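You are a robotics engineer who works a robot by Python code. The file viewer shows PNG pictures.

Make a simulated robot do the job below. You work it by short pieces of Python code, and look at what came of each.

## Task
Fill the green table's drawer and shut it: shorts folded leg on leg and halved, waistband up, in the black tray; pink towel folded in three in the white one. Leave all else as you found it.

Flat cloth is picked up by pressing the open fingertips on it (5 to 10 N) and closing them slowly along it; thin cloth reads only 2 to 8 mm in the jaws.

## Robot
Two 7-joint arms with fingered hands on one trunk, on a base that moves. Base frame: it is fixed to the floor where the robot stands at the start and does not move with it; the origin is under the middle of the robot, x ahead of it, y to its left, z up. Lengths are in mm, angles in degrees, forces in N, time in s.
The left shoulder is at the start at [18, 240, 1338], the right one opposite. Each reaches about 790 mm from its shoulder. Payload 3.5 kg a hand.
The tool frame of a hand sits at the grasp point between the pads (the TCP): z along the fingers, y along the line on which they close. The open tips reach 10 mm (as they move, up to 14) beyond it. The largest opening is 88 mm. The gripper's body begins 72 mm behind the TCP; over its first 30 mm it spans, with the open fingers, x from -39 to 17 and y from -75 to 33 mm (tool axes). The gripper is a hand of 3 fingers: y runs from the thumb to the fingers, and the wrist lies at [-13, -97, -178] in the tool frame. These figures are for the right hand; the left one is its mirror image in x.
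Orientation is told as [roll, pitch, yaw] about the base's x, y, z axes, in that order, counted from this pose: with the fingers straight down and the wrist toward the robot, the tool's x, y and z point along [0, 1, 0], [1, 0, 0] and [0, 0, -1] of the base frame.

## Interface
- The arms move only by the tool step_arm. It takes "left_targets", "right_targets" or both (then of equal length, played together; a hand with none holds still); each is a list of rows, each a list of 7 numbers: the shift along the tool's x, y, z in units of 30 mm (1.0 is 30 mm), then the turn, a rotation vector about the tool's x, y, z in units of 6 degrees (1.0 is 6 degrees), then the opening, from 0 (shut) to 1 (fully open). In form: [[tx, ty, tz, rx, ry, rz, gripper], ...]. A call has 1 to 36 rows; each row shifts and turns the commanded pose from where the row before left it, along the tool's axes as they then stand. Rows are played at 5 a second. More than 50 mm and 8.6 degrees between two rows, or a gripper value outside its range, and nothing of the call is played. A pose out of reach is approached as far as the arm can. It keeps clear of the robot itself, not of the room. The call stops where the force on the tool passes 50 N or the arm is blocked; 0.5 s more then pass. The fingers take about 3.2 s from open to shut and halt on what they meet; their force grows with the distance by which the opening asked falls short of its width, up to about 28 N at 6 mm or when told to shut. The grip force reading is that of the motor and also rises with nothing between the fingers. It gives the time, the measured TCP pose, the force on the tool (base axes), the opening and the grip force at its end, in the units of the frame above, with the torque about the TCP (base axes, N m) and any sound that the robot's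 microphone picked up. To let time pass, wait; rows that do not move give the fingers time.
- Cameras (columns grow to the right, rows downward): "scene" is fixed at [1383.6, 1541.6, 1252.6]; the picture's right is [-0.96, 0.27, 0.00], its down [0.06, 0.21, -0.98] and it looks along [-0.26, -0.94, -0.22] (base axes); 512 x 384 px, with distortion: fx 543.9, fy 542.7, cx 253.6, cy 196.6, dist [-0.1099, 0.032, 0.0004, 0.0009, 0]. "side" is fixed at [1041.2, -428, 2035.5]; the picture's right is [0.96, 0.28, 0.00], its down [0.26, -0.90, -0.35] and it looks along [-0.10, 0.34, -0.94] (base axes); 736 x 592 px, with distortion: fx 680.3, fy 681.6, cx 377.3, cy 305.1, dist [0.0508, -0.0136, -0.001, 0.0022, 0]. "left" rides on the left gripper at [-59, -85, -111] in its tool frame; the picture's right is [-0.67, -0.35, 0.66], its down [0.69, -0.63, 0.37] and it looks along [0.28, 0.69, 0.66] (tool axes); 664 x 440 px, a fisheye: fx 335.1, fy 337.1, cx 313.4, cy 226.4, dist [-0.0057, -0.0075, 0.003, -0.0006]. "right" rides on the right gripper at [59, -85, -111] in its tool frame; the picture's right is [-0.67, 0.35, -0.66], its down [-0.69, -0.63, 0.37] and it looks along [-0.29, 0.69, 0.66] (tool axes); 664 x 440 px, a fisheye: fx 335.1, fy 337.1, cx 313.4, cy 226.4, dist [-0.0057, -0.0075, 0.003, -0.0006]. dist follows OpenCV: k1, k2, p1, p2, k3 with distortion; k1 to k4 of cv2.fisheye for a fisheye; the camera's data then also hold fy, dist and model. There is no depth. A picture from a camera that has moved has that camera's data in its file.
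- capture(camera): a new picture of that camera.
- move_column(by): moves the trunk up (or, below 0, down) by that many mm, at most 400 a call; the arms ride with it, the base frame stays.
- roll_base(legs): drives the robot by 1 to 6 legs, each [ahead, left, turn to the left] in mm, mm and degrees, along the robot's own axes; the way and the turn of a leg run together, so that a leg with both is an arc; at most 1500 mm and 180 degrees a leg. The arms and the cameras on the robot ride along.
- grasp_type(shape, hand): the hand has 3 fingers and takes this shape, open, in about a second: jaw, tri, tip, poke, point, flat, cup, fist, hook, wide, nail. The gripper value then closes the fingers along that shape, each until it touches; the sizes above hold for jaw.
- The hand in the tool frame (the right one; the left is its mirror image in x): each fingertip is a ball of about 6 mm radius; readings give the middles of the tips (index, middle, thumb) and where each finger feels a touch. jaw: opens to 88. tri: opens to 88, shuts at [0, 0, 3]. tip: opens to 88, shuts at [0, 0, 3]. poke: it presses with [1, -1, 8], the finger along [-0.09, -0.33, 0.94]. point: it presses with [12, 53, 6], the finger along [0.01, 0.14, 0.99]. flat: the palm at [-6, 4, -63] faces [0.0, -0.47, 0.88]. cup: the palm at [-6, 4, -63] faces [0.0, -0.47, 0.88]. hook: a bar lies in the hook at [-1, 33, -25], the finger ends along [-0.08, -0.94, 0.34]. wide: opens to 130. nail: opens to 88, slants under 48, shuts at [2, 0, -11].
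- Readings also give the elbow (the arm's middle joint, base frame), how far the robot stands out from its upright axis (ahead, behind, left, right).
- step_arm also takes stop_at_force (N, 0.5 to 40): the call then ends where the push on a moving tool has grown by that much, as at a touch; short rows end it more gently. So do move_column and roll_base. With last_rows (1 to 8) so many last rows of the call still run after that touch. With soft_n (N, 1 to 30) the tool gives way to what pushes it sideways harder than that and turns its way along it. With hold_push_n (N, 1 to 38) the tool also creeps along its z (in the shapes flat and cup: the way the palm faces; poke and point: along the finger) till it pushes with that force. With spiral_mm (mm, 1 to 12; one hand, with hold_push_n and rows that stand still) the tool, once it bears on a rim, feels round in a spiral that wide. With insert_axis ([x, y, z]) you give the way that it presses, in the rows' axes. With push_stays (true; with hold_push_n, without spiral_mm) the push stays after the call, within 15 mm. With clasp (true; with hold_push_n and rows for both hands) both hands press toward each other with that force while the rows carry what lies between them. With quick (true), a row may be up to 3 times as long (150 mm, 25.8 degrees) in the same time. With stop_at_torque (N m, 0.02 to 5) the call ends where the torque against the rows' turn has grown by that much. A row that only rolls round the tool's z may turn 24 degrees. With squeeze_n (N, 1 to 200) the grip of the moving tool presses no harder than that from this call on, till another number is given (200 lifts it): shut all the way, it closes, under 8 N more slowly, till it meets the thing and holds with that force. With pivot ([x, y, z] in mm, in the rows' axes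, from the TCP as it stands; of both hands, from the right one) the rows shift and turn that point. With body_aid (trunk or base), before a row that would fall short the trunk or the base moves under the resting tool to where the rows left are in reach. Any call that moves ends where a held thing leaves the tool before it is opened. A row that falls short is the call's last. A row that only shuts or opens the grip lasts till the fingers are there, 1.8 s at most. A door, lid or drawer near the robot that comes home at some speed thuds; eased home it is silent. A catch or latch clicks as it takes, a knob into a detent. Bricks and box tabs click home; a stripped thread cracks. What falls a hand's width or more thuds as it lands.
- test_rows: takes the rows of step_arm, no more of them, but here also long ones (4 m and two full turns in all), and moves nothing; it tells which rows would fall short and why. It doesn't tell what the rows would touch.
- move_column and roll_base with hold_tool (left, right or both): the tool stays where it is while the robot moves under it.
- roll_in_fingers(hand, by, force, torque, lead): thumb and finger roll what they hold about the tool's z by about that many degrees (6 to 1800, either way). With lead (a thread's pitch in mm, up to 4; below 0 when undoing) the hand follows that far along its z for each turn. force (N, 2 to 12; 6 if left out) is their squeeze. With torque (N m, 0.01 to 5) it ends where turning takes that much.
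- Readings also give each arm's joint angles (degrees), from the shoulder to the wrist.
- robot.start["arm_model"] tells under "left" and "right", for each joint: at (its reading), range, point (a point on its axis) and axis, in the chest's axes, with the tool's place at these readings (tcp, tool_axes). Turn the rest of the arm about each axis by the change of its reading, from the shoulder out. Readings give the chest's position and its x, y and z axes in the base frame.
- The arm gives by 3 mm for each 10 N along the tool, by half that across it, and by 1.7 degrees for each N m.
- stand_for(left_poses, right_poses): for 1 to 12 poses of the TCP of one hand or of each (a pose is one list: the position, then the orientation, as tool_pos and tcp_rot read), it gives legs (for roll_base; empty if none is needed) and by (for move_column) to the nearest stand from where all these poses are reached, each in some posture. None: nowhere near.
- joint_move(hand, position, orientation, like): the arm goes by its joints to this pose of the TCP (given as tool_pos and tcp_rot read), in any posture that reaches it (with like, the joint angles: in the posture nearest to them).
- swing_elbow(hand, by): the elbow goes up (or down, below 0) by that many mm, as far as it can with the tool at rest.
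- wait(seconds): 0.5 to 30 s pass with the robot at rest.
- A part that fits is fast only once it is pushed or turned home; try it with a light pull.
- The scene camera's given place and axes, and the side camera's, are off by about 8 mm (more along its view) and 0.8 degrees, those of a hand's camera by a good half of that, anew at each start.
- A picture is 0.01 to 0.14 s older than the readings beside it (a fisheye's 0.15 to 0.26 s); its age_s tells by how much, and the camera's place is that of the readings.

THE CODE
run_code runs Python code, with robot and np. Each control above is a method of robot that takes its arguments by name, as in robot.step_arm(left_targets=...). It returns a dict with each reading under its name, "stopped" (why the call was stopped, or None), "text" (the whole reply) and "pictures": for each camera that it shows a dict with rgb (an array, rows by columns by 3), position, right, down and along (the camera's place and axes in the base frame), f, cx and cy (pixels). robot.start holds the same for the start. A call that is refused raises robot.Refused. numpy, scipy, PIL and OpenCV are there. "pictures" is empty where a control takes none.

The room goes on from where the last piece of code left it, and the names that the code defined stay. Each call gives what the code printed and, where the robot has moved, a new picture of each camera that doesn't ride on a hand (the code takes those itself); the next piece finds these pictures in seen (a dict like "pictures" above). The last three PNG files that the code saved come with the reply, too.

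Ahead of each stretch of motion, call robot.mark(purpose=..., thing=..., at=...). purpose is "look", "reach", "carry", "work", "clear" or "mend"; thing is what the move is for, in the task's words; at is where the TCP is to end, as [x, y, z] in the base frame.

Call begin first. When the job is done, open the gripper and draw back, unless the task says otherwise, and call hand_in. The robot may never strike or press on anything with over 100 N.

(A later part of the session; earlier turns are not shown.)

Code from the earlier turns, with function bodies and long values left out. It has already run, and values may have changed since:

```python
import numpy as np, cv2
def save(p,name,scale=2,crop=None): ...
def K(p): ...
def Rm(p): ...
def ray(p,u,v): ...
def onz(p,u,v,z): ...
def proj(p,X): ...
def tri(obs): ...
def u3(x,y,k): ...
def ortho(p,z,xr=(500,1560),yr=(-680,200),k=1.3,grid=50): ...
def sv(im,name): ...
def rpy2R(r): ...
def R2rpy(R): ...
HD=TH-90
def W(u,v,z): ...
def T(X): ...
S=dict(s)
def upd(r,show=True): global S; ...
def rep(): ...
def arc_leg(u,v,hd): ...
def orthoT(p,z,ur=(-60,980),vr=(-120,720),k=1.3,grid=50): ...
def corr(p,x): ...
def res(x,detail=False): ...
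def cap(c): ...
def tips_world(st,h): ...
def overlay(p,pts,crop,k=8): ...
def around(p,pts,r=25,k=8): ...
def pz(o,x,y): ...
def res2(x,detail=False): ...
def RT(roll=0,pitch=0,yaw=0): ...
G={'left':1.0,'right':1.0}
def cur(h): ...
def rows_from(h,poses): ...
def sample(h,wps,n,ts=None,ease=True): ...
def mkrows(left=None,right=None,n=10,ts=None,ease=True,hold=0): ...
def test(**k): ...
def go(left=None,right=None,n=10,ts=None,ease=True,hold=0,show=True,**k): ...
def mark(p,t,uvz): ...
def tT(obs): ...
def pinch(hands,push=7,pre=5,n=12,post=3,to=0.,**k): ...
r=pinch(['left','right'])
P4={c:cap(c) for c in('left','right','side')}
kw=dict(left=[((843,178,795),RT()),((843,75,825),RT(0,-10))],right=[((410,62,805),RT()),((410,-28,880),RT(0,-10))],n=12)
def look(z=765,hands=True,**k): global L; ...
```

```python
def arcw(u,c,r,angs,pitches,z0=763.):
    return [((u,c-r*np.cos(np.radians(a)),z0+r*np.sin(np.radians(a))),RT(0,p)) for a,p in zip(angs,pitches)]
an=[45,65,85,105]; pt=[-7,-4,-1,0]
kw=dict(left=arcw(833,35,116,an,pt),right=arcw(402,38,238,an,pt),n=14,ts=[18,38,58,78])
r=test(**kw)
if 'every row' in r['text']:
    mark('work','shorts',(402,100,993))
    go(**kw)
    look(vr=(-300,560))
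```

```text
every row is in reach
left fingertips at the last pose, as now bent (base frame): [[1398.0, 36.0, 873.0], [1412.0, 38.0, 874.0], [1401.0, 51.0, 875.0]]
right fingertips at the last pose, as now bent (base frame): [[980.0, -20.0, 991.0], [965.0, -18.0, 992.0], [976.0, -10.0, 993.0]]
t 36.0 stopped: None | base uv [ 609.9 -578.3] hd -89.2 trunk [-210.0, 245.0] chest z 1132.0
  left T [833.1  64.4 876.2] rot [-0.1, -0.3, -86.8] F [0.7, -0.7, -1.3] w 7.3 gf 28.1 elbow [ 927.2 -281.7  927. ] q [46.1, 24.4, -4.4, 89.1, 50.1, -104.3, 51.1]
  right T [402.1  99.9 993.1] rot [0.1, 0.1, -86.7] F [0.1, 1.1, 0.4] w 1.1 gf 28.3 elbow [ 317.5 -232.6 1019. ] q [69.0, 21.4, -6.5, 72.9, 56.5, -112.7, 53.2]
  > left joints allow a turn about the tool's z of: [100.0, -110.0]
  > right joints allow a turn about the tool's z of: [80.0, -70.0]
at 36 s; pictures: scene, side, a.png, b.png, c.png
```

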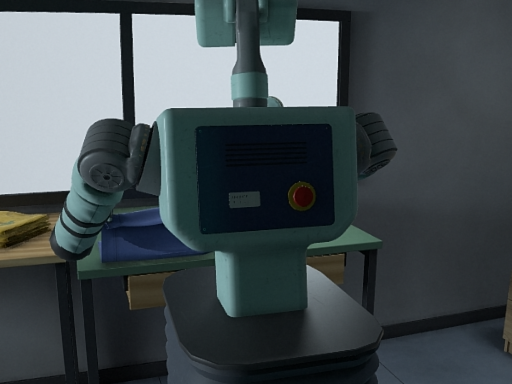

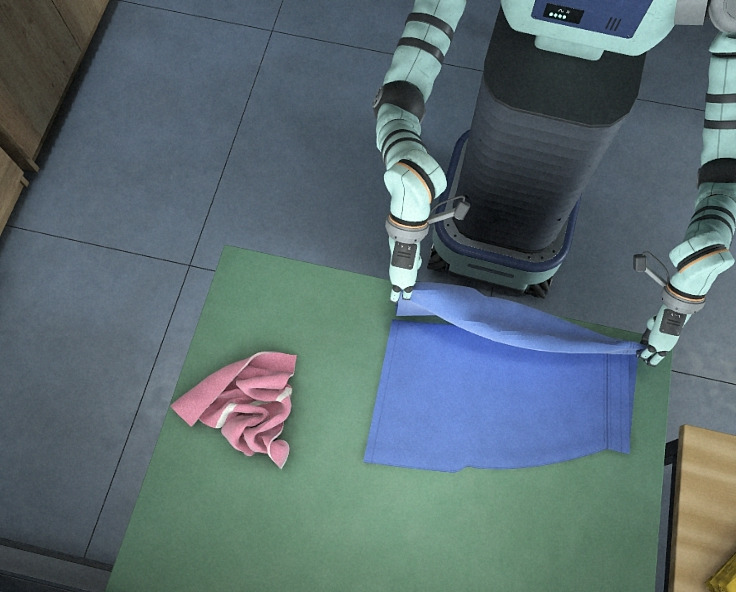

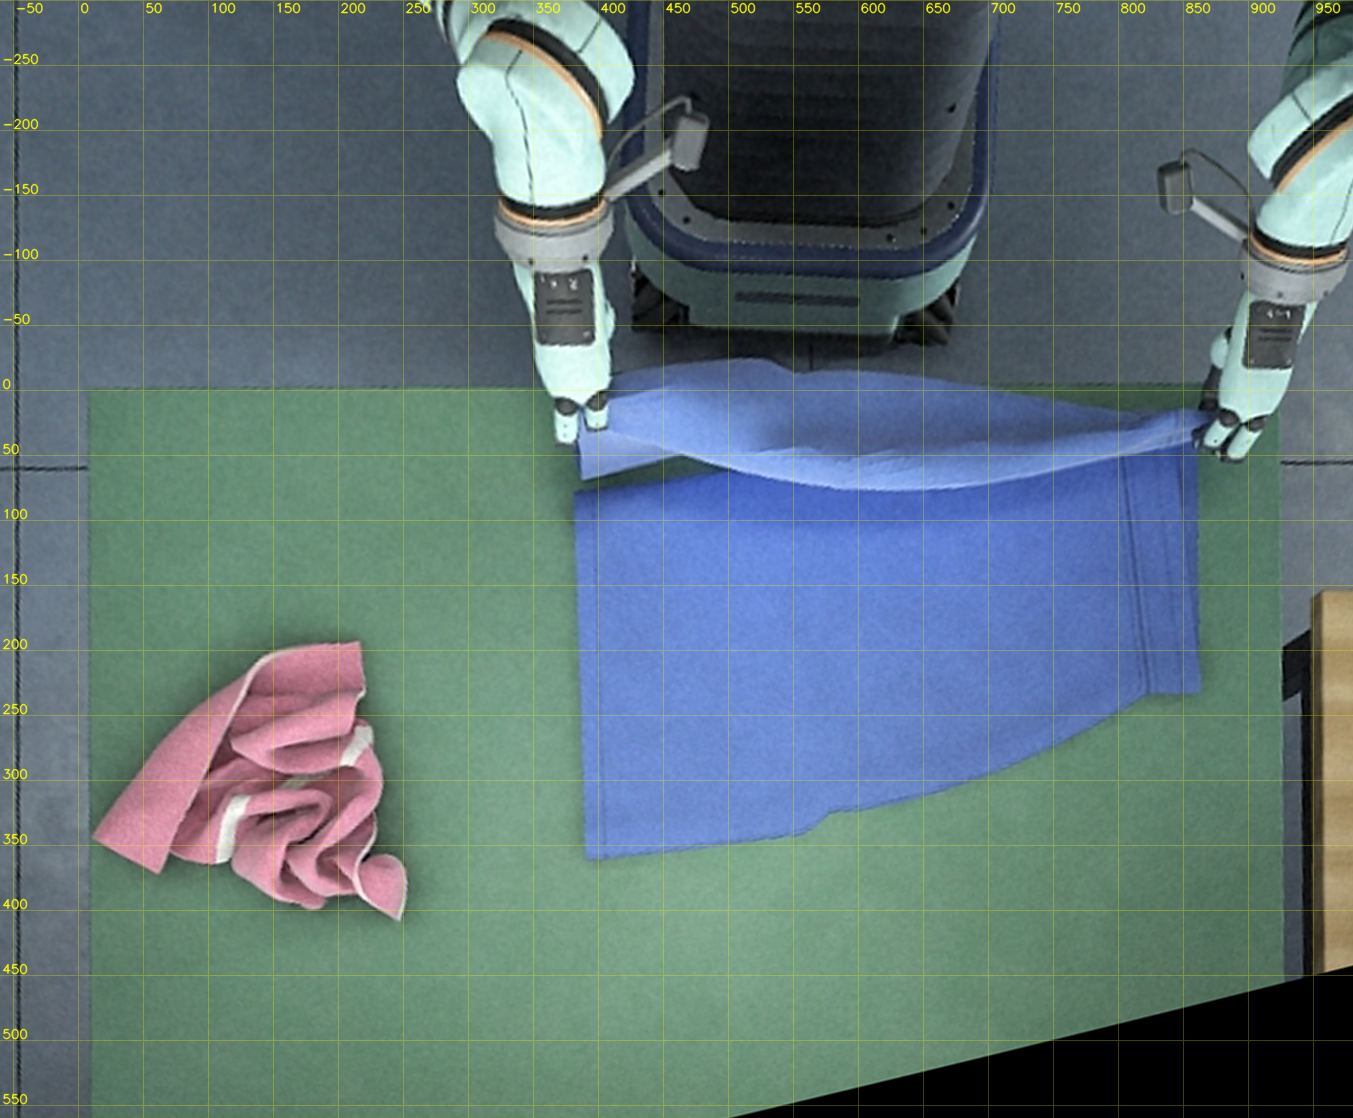

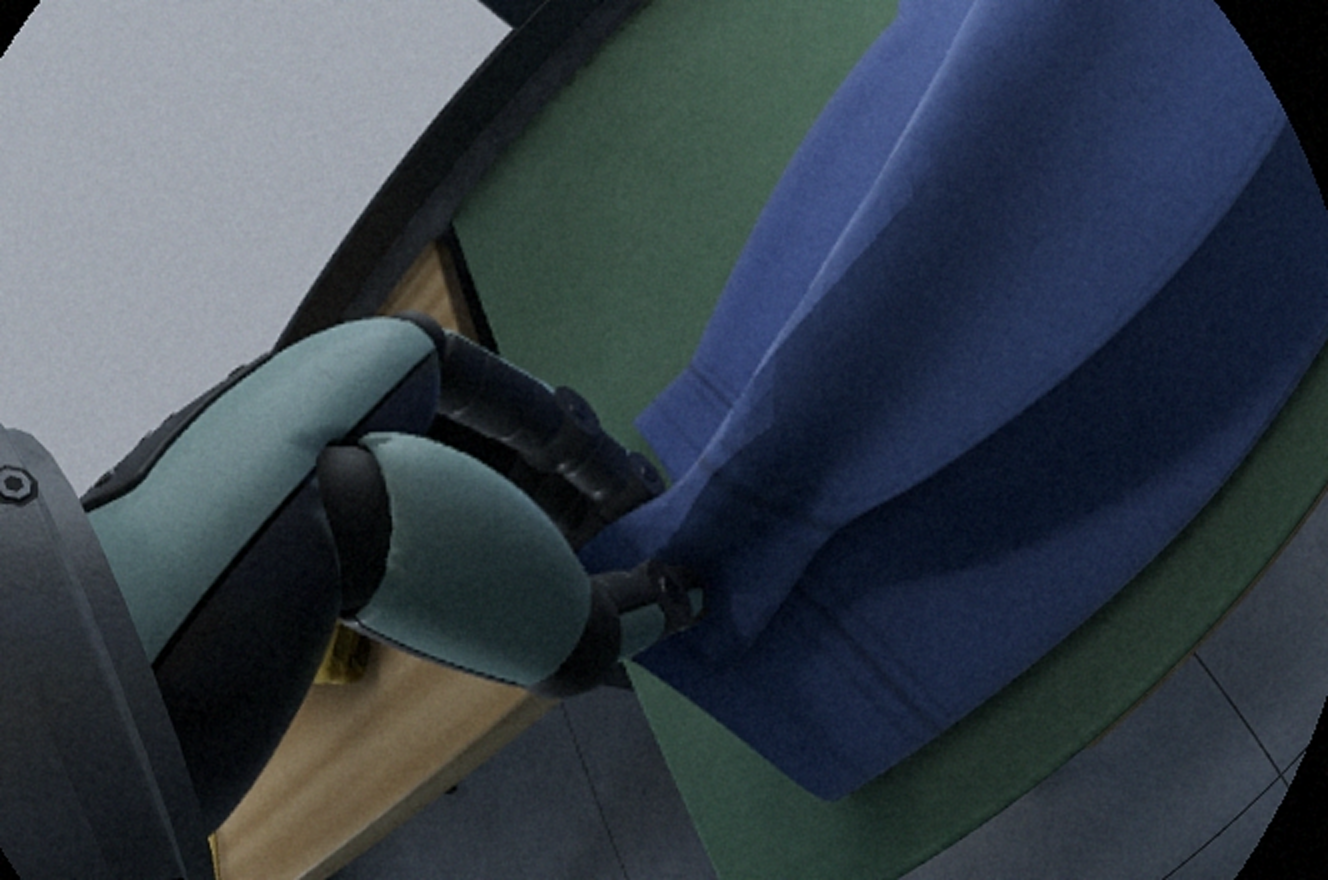

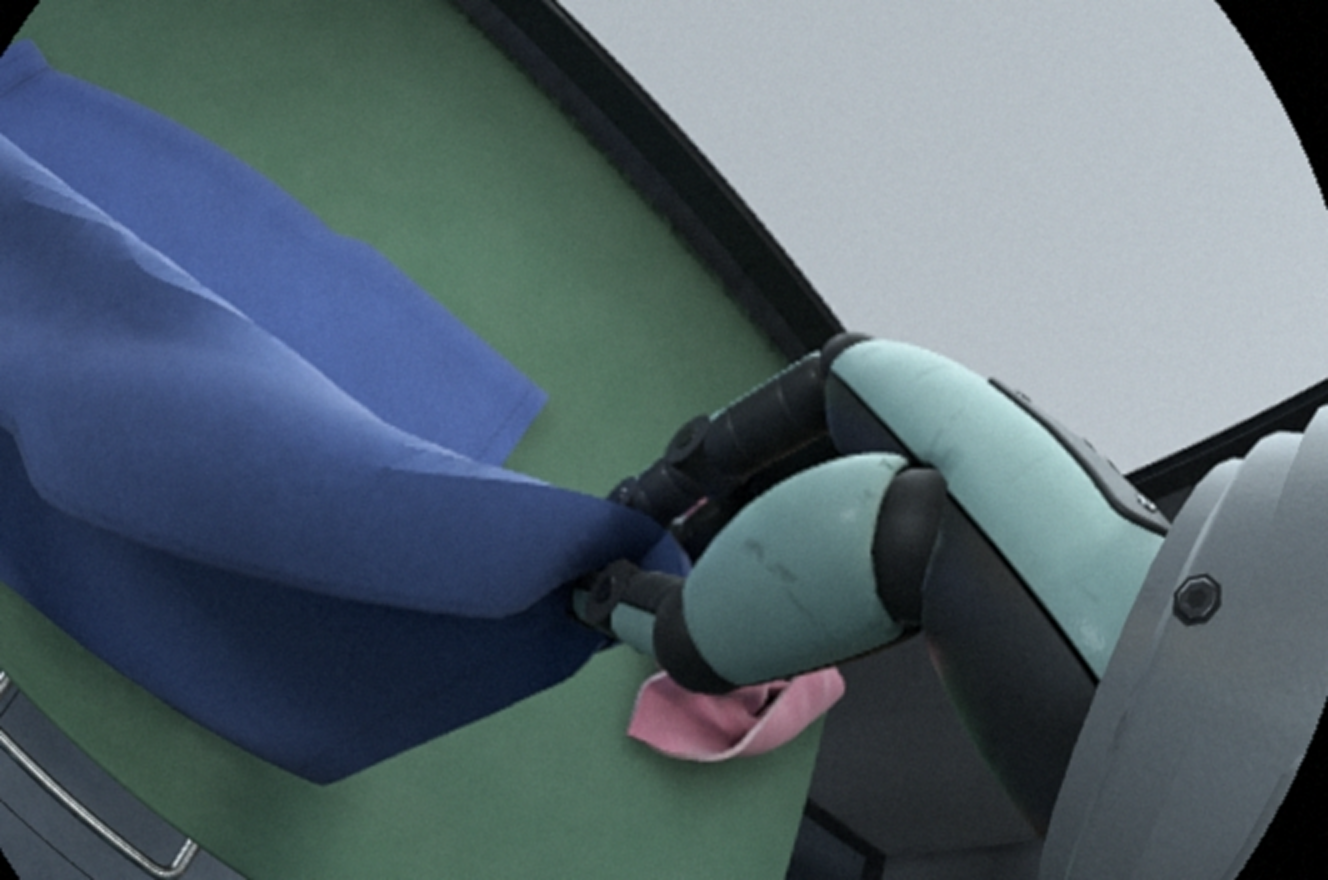

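```python
leg=arc_leg(578,-322,HD); print(leg)
mark('work','shorts',(402,100,993))
upd(robot.roll_base(legs=[leg],hold_tool='both'))
look(vr=(-200,560))
```

```text
[256.8856931534521, -26.558407974107855, 2.4000000000000057]
t 41.2 stopped: None | base uv [ 581.7 -346.7] hd -87.1 trunk [-210.0, 244.0] chest z 1132.6
  left T [833.5  64.2 876.2] rot [0.0, 0.0, -86.6] F [0.5, -1.4, 0.5] w 7.3 gf 27.9 elbow [ 929.7 -219.4  852. ] q [14.8, 22.0, 1.6, 139.6, 66.9, -134.4, 69.1]
  right T [402.   99.1 993.4] rot [-0.1, -0.1, -86.6] F [-1.0, -0.8, -1.7] w 1.1 gf 28.1 elbow [178.9 -65.1 988. ] q [50.9, 43.2, -19.0, 134.7, 111.1, -158.2, 125.2]
  > cut short: leg 1
at 42 s; pictures: scene, side, a.png, b.png, c.png
```

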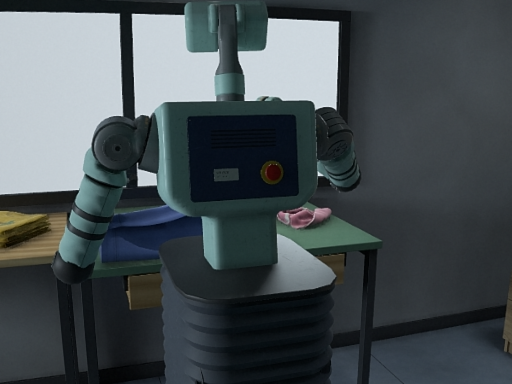

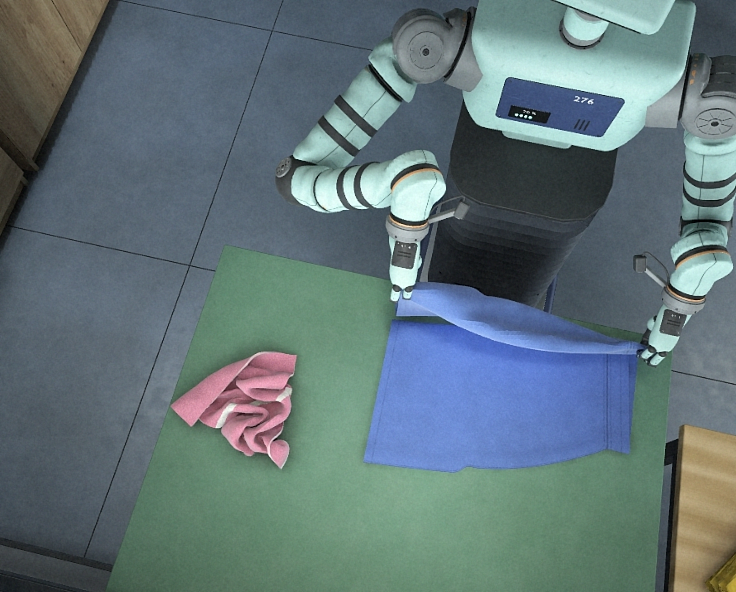

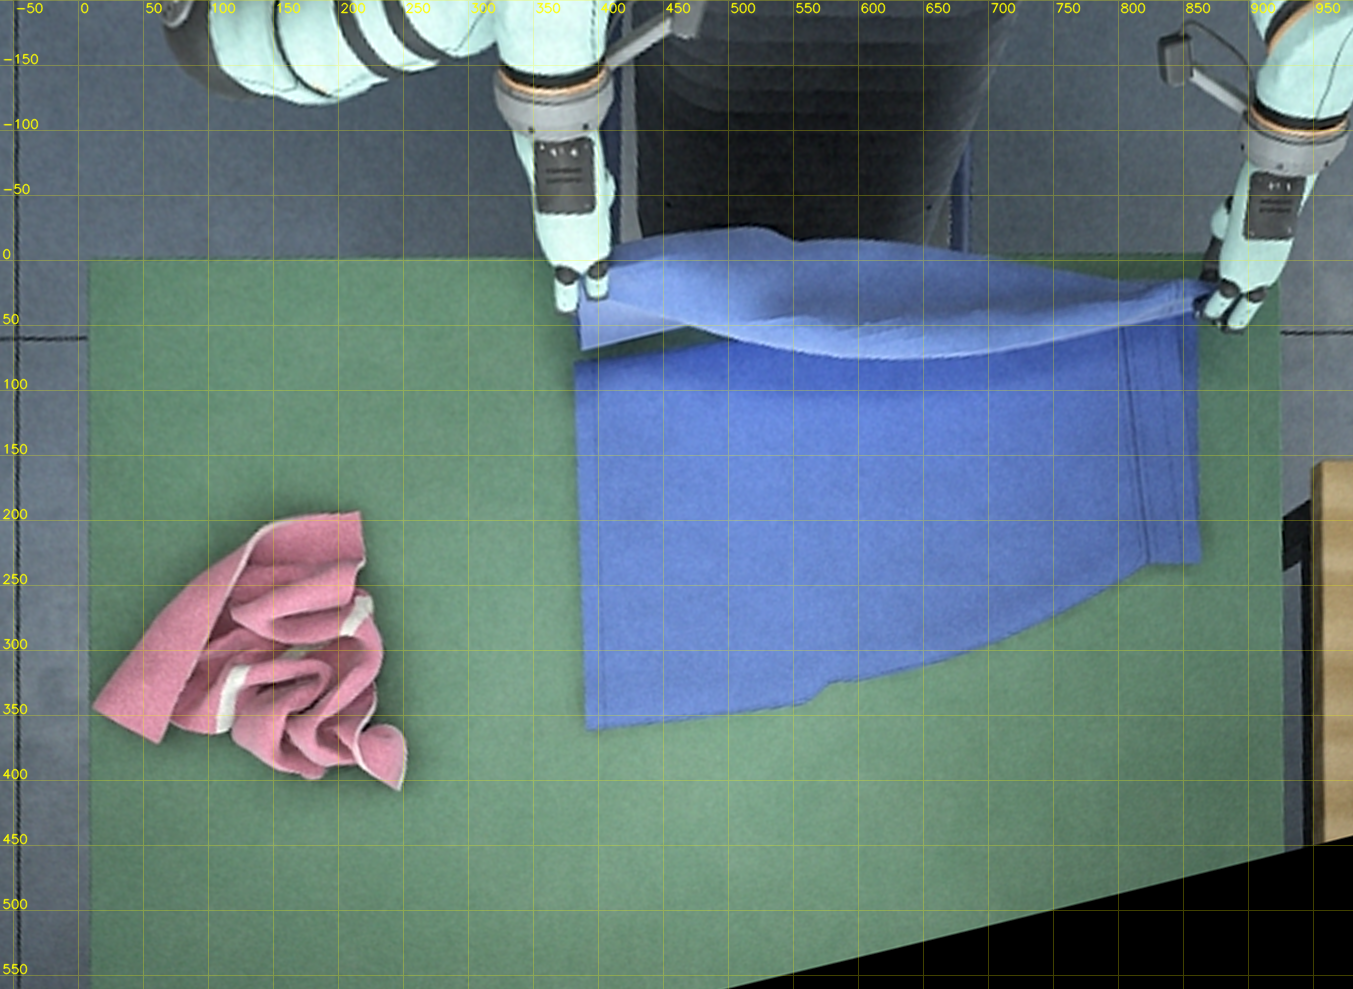

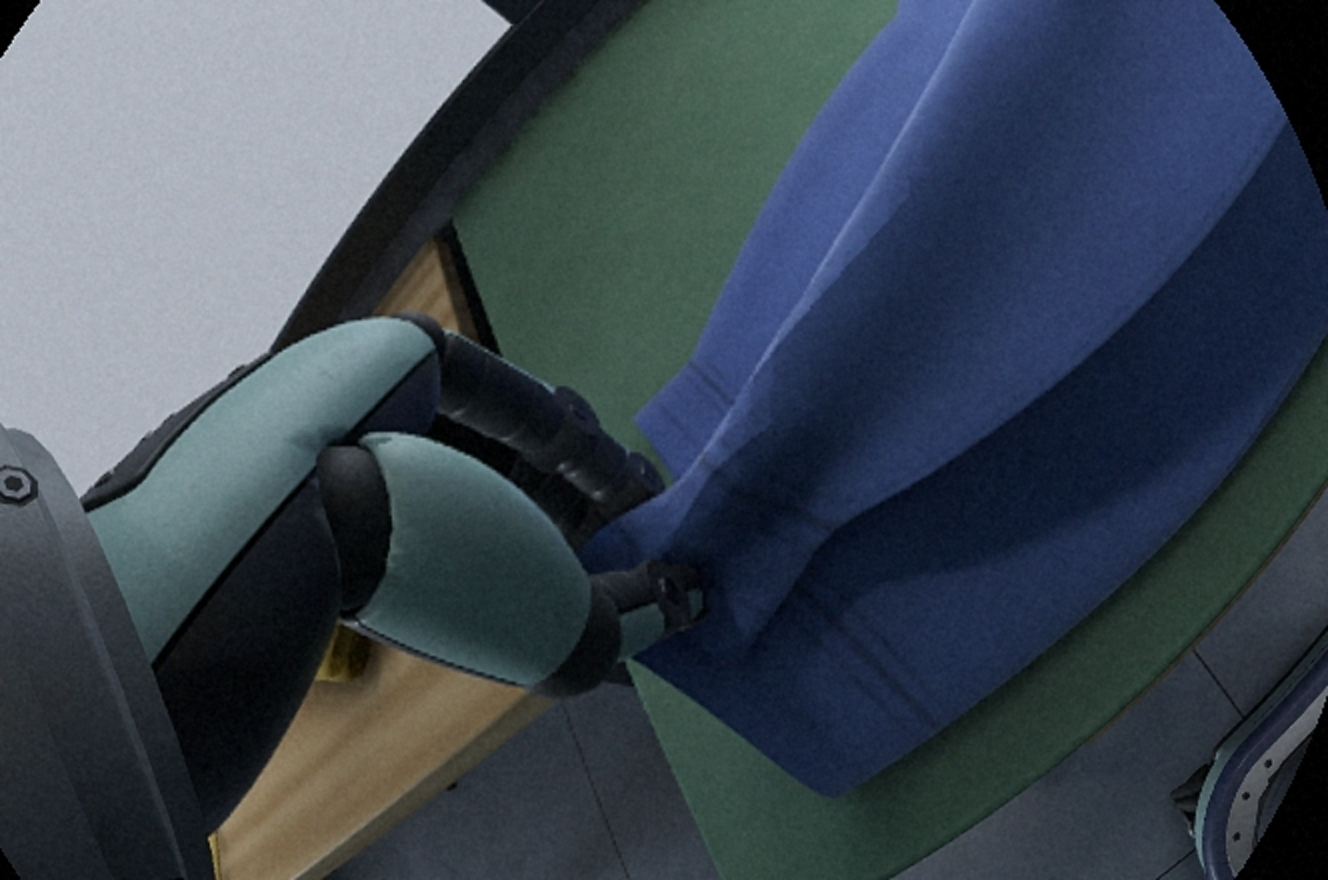

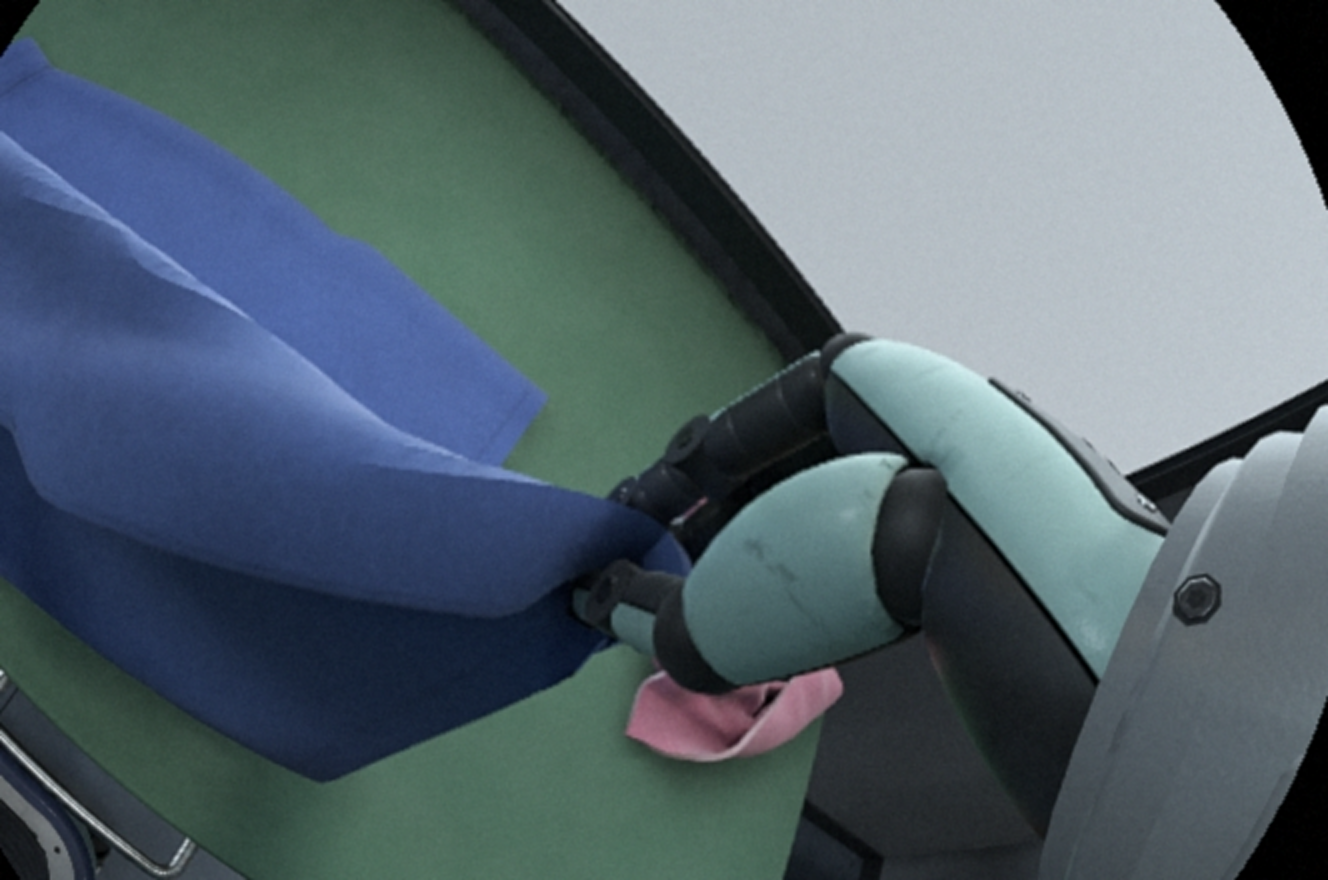

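```python
kw=dict(left=[((835,100,862),RT(0,8)),((837,137,826),RT(0,18)),((839,156,790),RT(0,25))],
        right=[((405,178,955),RT(0,5)),((409,252,872),RT(0,12)),((412,284,788),RT(0,17))],n=16,ts=[1,2,3])
r=test(**kw)
if 'every row' in r['text']:
    mark('work','shorts',(412,284,788))
    go(**kw)
    look(vr=(-100,460),ur=(250,950),k=1.8)
```

```text
every row is in reach
left fingertips at the last pose, as now bent (base frame): [[1409.0, -54.0, 783.0], [1423.0, -52.0, 785.0], [1412.0, -41.0, 791.0]]
right fingertips at the last pose, as now bent (base frame): [[1001.0, -203.0, 783.0], [986.0, -201.0, 785.0], [997.0, -194.0, 788.0]]
t 45.5 stopped: None | base uv [ 581.7 -346.9] hd -87.1 trunk [-210.0, 244.0] chest z 1133.0
  left T [839.1 156.6 789.6] rot [0.1, 24.8, -86.6] F [1.5, -1.0, -0.7] w 4.4 gf 27.9 elbow [ 911.1 -120.3  886. ] q [33.9, 21.8, -2.3, 95.6, 70.9, -133.6, 63.9]
  right T [413.  284.6 787.7] rot [-0.3, 17.1, -86.7] F [-0.8, -0.5, 1.4] w 1.1 gf 27.7 elbow [290.8 -23.8 970. ] q [59.0, 22.2, -26.4, 60.6, 59.8, -96.2, 55.4]
  > left joints allow a turn about the tool's z of: [110.0, -120.0]
  > right joints allow a turn about the tool's z of: [60.0, -50.0]
at 45 s; pictures: scene, side, a.png, b.png, c.png
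```

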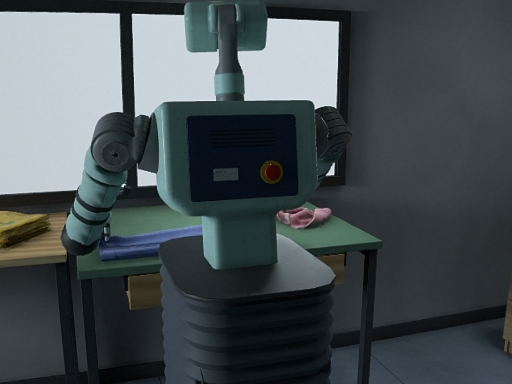

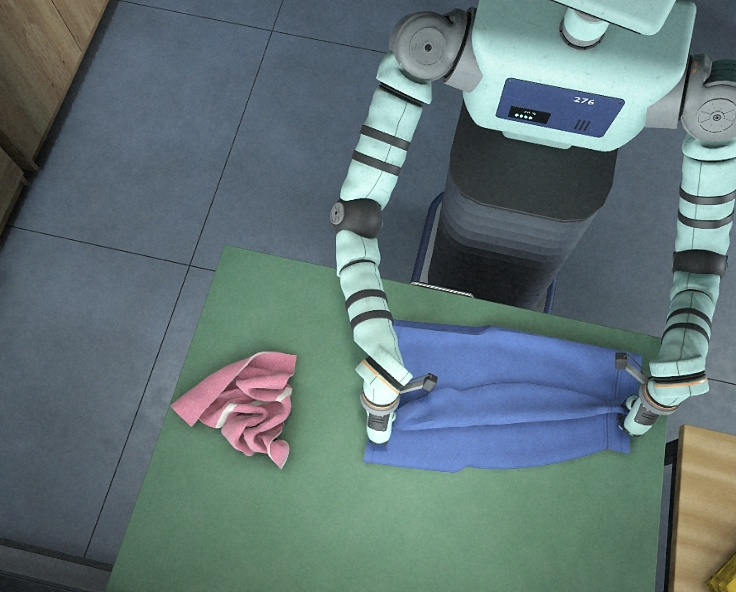

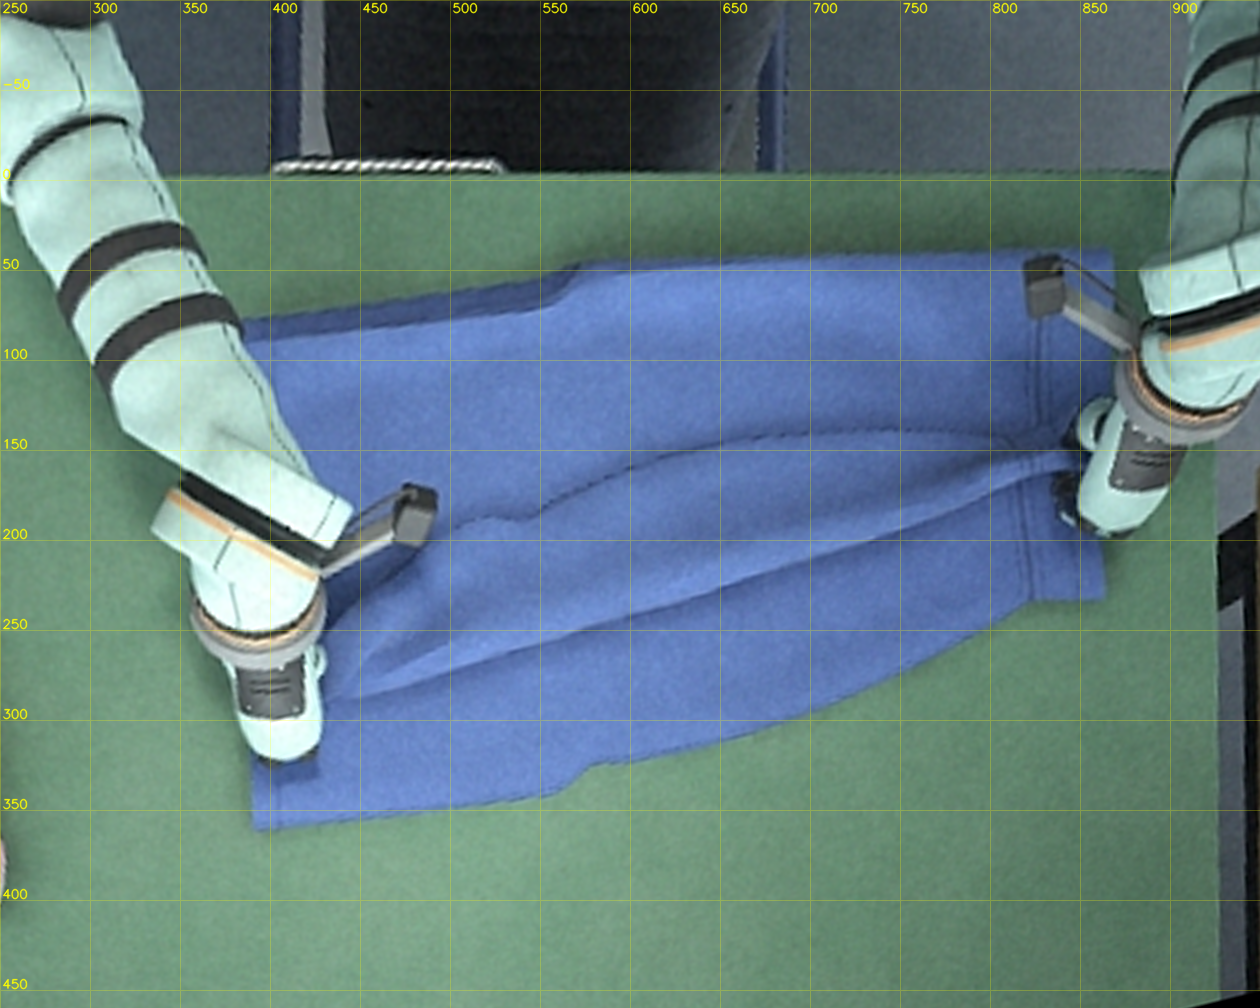

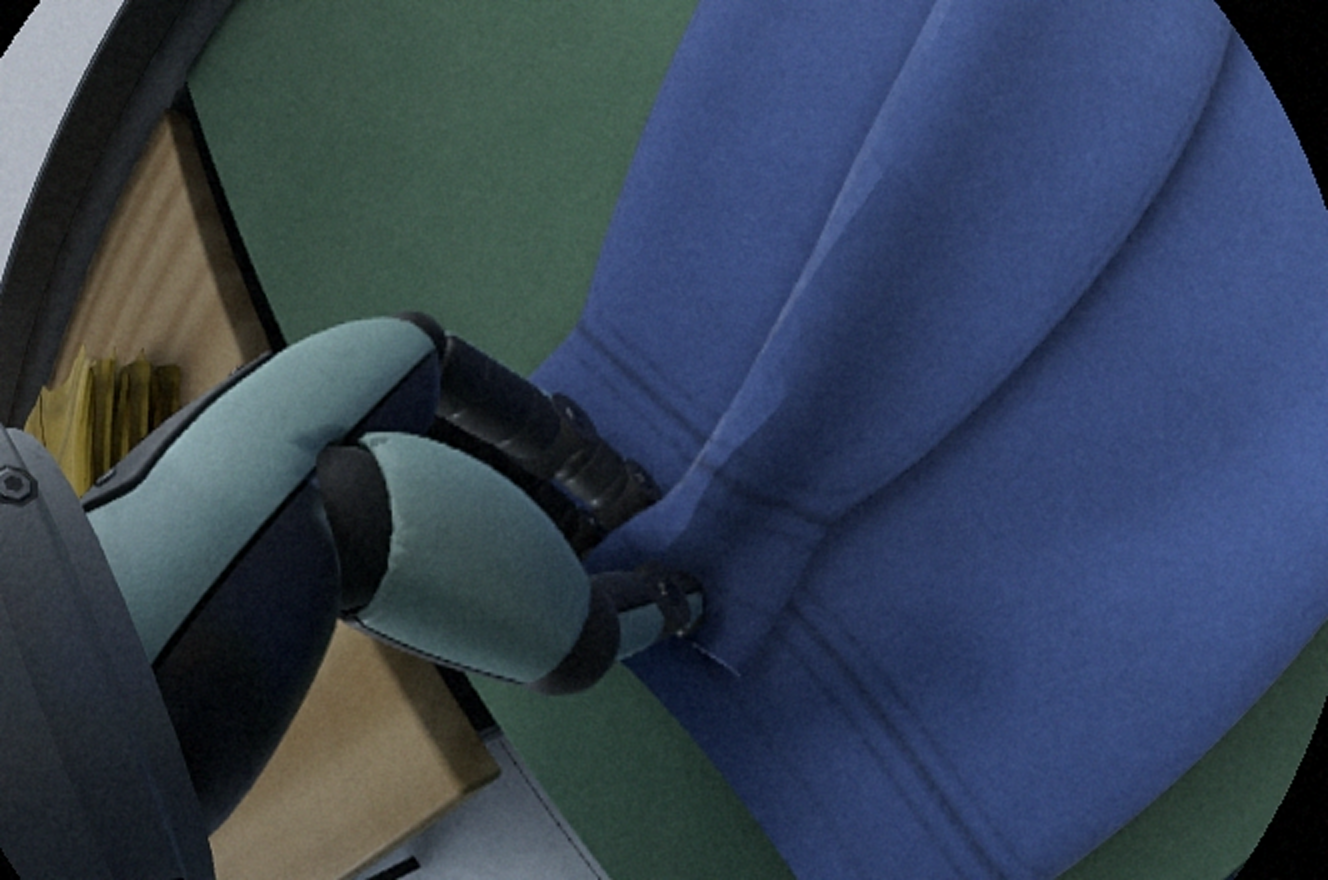

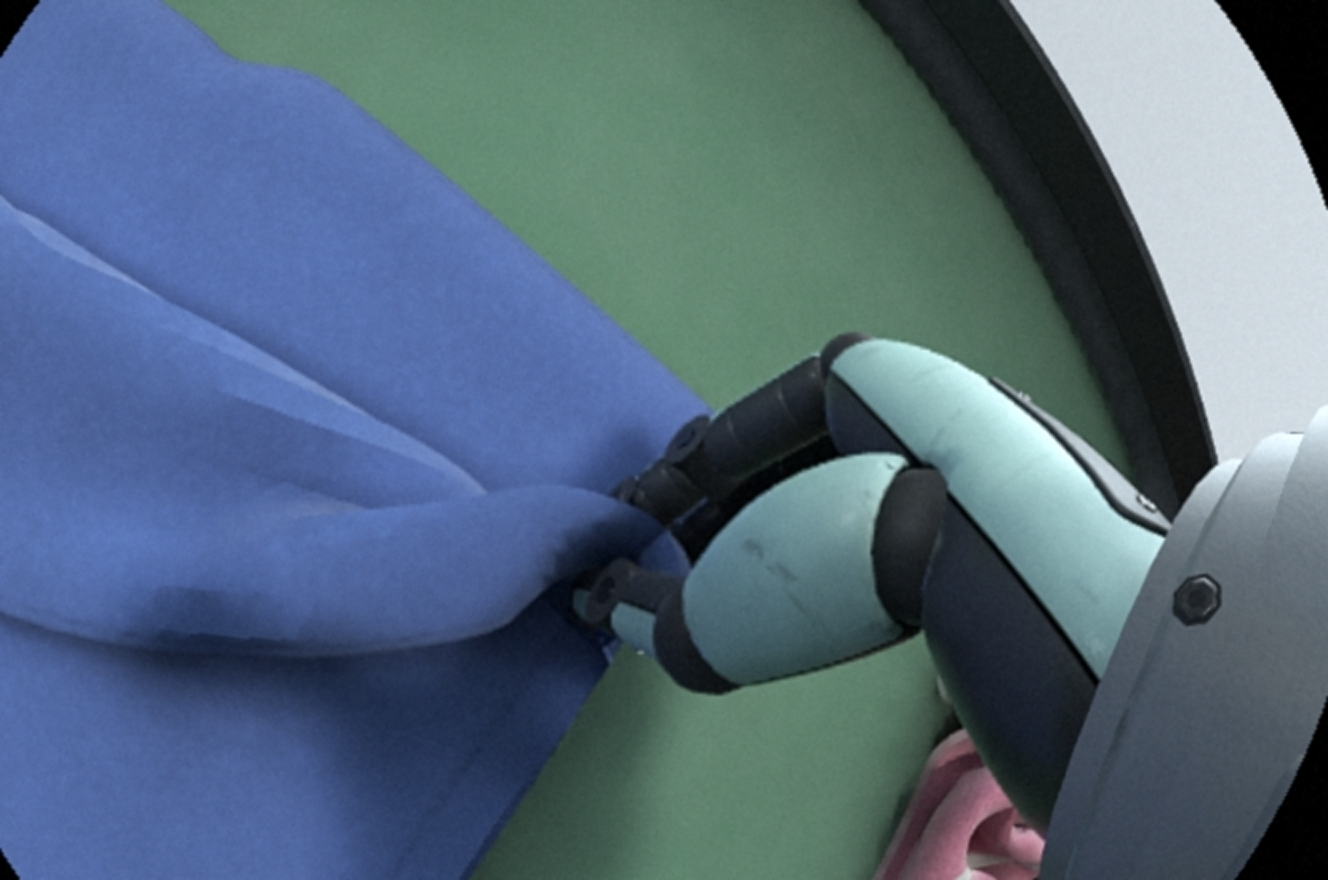

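```python
mark('clear','shorts',(412,284,790))
go(left=[((839,158,795),RT(0,12),.8)],right=[((412,282,793),RT(0,8),.8)],n=10,hold=2)
look(vr=(-100,460),ur=(250,950),k=1.8)
```

```text
t 48.0 stopped: None | base uv [ 581.7 -346.9] hd -87.1 trunk [-210.0, 244.0] chest z 1133.0
  left T [839.  158.1 795.6] rot [-0.1, 12.2, -86.9] F [1.1, -0.7, -1.8] w 70.8 gf 0.0 elbow [ 926.  -153.5  873. ] q [27.2, 23.5, -3.4, 105.8, 59.7, -117.9, 56.5]
  right T [411.7 281.9 793.3] rot [0.2, 8.0, -86.9] F [-1.3, 0.5, -1.0] w 72.2 gf 0.2 elbow [268.  -46.1 949. ] q [52.8, 25.0, -27.0, 73.0, 53.1, -91.3, 58.6]
  > left joints allow a turn about the tool's z of: [150.0, -130.0]
  > right joints allow a turn about the tool's z of: [70.0, -70.0]
at 49 s; pictures: scene, side, a.png, b.png, c.png
```

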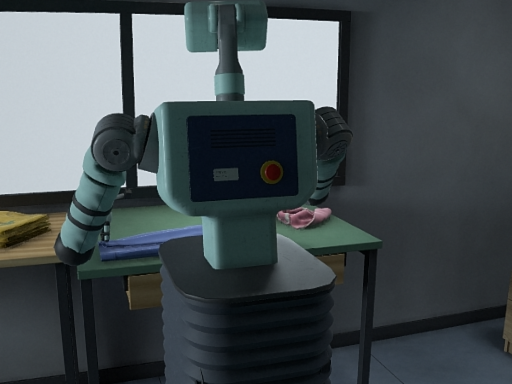

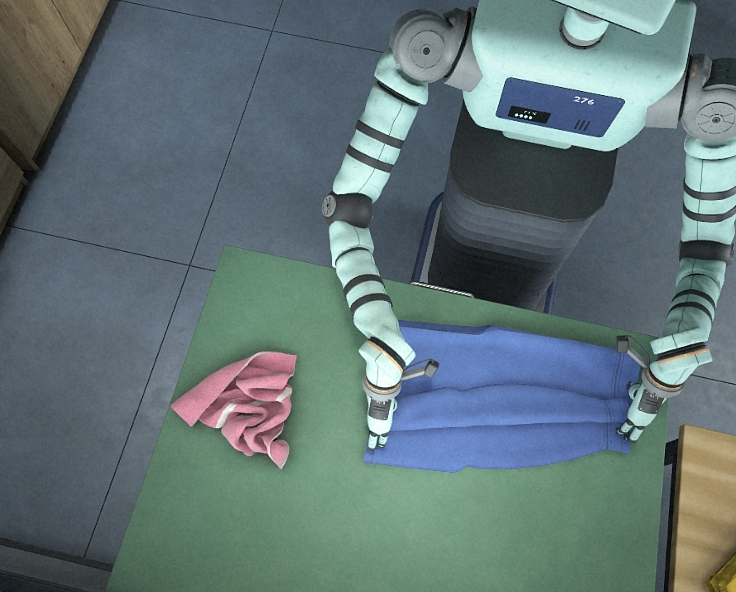

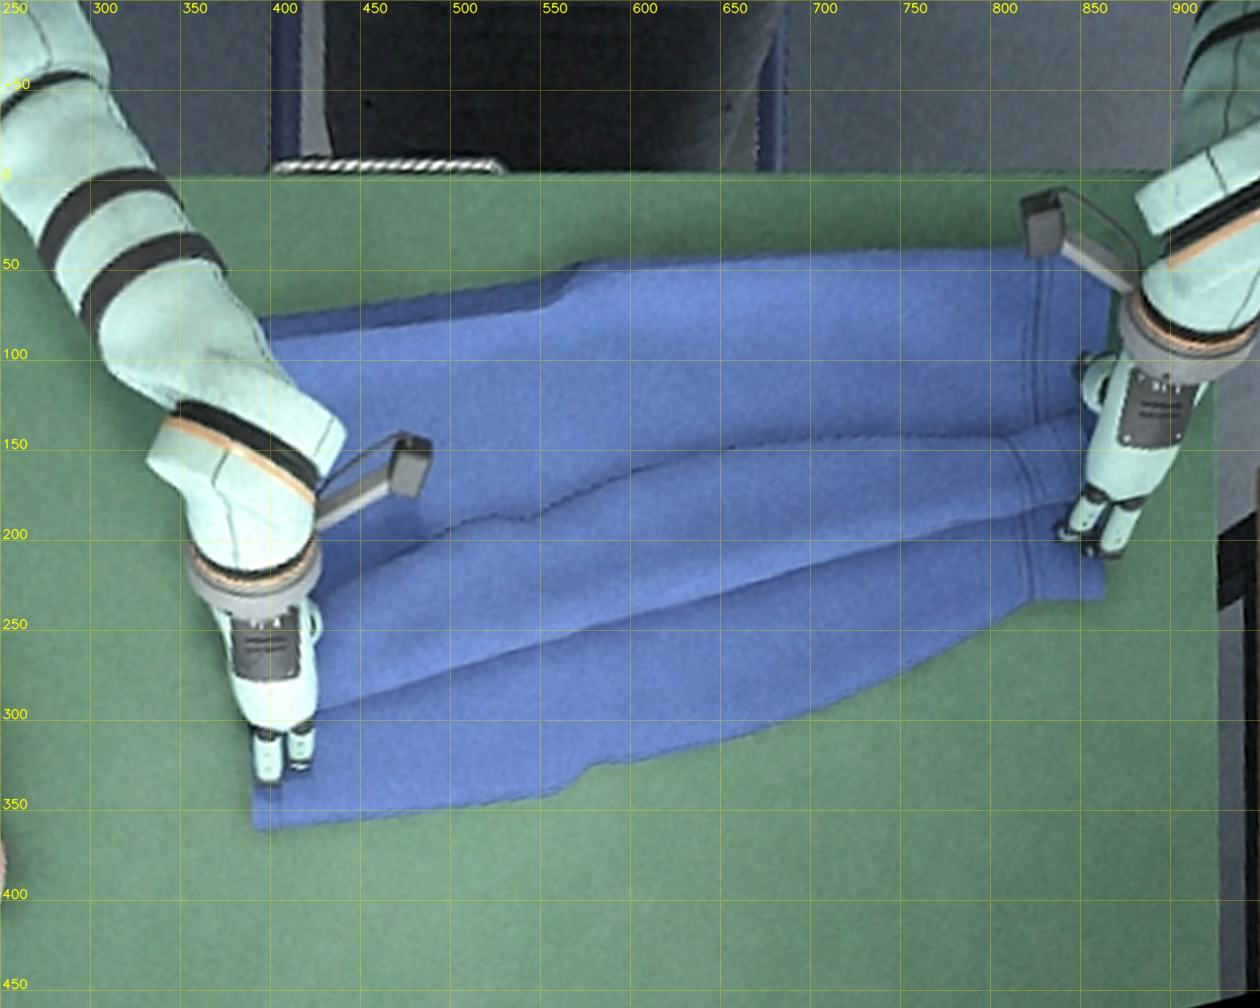

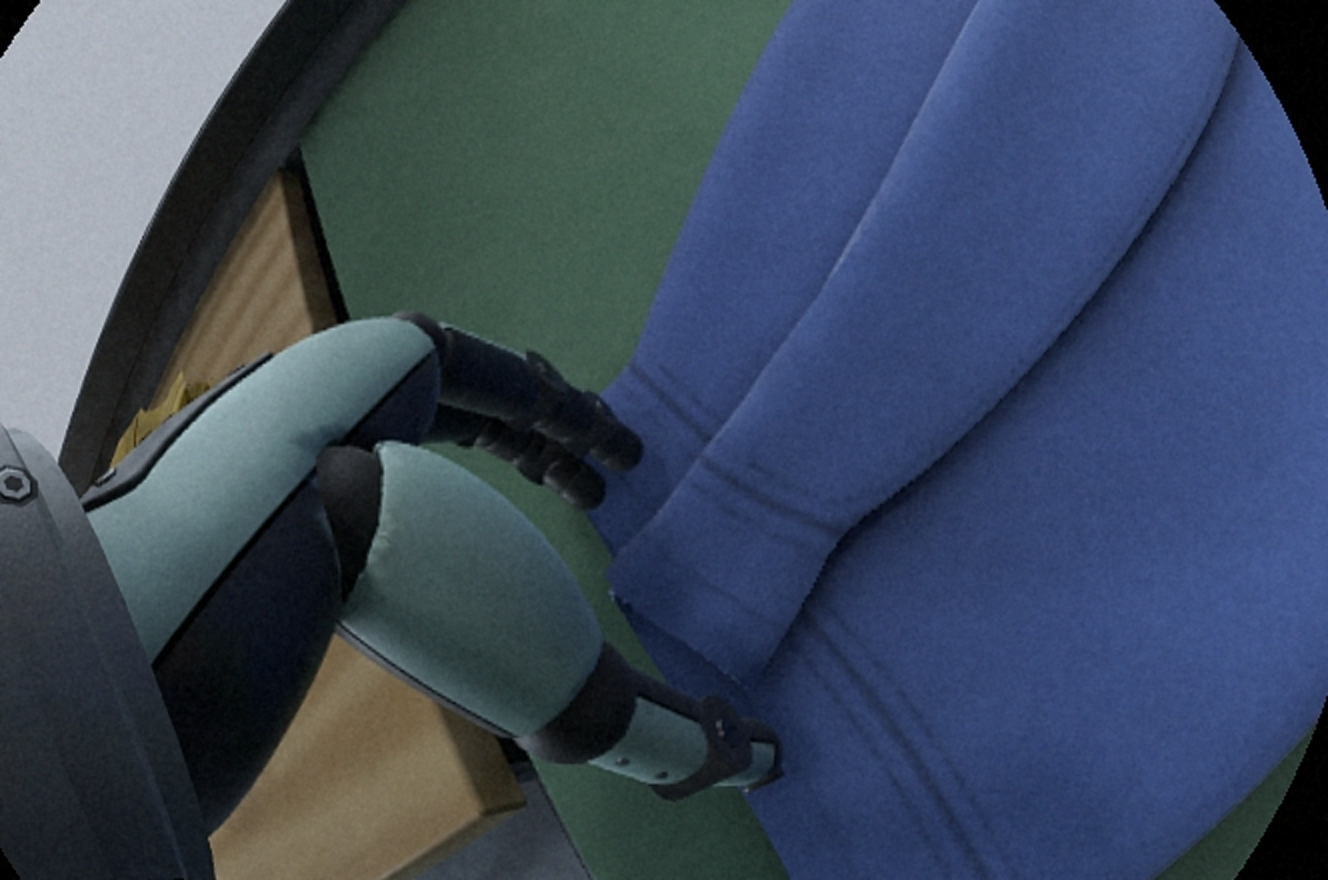

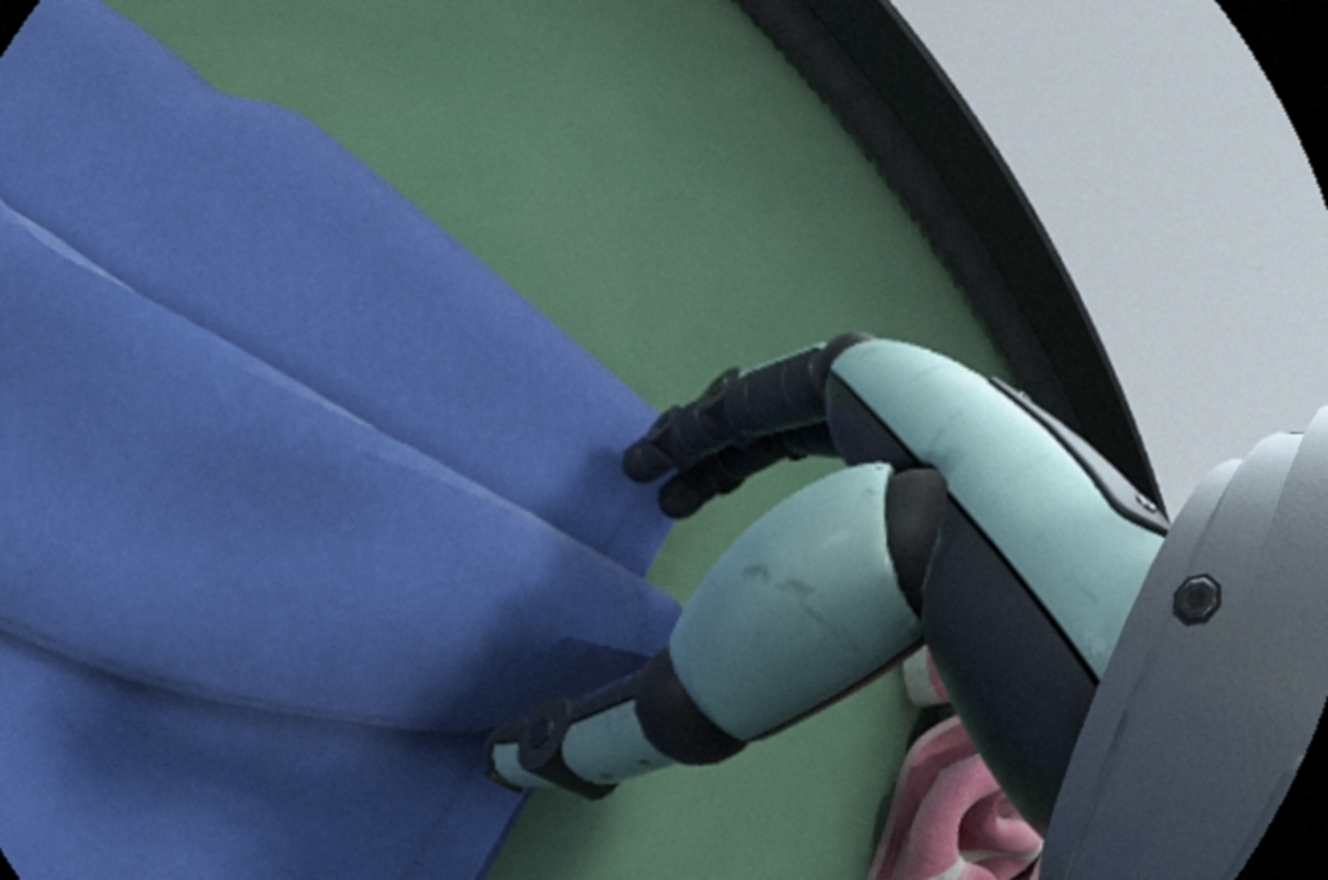

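```python
Y=16
kw=dict(left=[((815,155,812),RT(0,6,5),.65),((760,147,805),RT(0,-3,Y),.3),((746,146,790),RT(0,-4,Y),.2)],
        right=[((425,265,812),RT(0,4,5),.65),((478,210,805),RT(0,-3,Y),.3),((491,198,790),RT(0,-4,Y),.2)],n=12,ts=[1,3,4])
r=test(**kw)
if 'every row' in r['text']:
    mark('mend','shorts',(491,198,780))
    go(**kw)
    print(S['left_fingertips'],S['right_fingertips'])
    look(vr=(-100,460),ur=(250,950),k=1.8,z=770)
```

```text
every row is in reach
left fingertips at the last pose, as now bent (base frame): [[1330.0, -81.0, 789.0], [1343.0, -76.0, 790.0], [1308.0, 0.0, 785.0]]
right fingertips at the last pose, as now bent (base frame): [[1087.0, -143.0, 790.0], [1074.0, -148.0, 790.0], [1055.0, -66.0, 785.0]]
t 51.4 stopped: None | base uv [ 581.7 -346.9] hd -87.1 trunk [-210.0, 244.0] chest z 1133.0
  left T [746.4 145.3 790.1] rot [0.1, -4.2, -70.8] F [0.4, 1.2, -0.5] w 17.6 gf 0.0 elbow [ 870.7 -185.7  845. ] q [21.9, 13.3, -20.9, 114.4, 24.1, -110.5, 78.3]
  right T [490.8 197.1 790.2] rot [0.2, -3.9, -70.9] F [-1.2, 0.9, 0.7] w 16.9 gf 0.0 elbow [ 251.3 -106.1  899. ] q [38.8, 25.3, -33.9, 100.4, 42.3, -86.0, 57.5]
  > left joints allow a turn about the tool's z of: [310.0, -40.0]
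  > right joints allow a turn about the tool's z of: [80.0, -150.0]
[[-5.5, 10.8, 2.0], [8.5, 11.7, 2.2], [-1.3, -8.2, -0.5]] [[4.9, 10.3, 1.5], [-8.4, 12.3, 2.4], [0.9, -8.5, 0.7]]
at 51 s; pictures: scene, side, a.png, b.png, c.png
```

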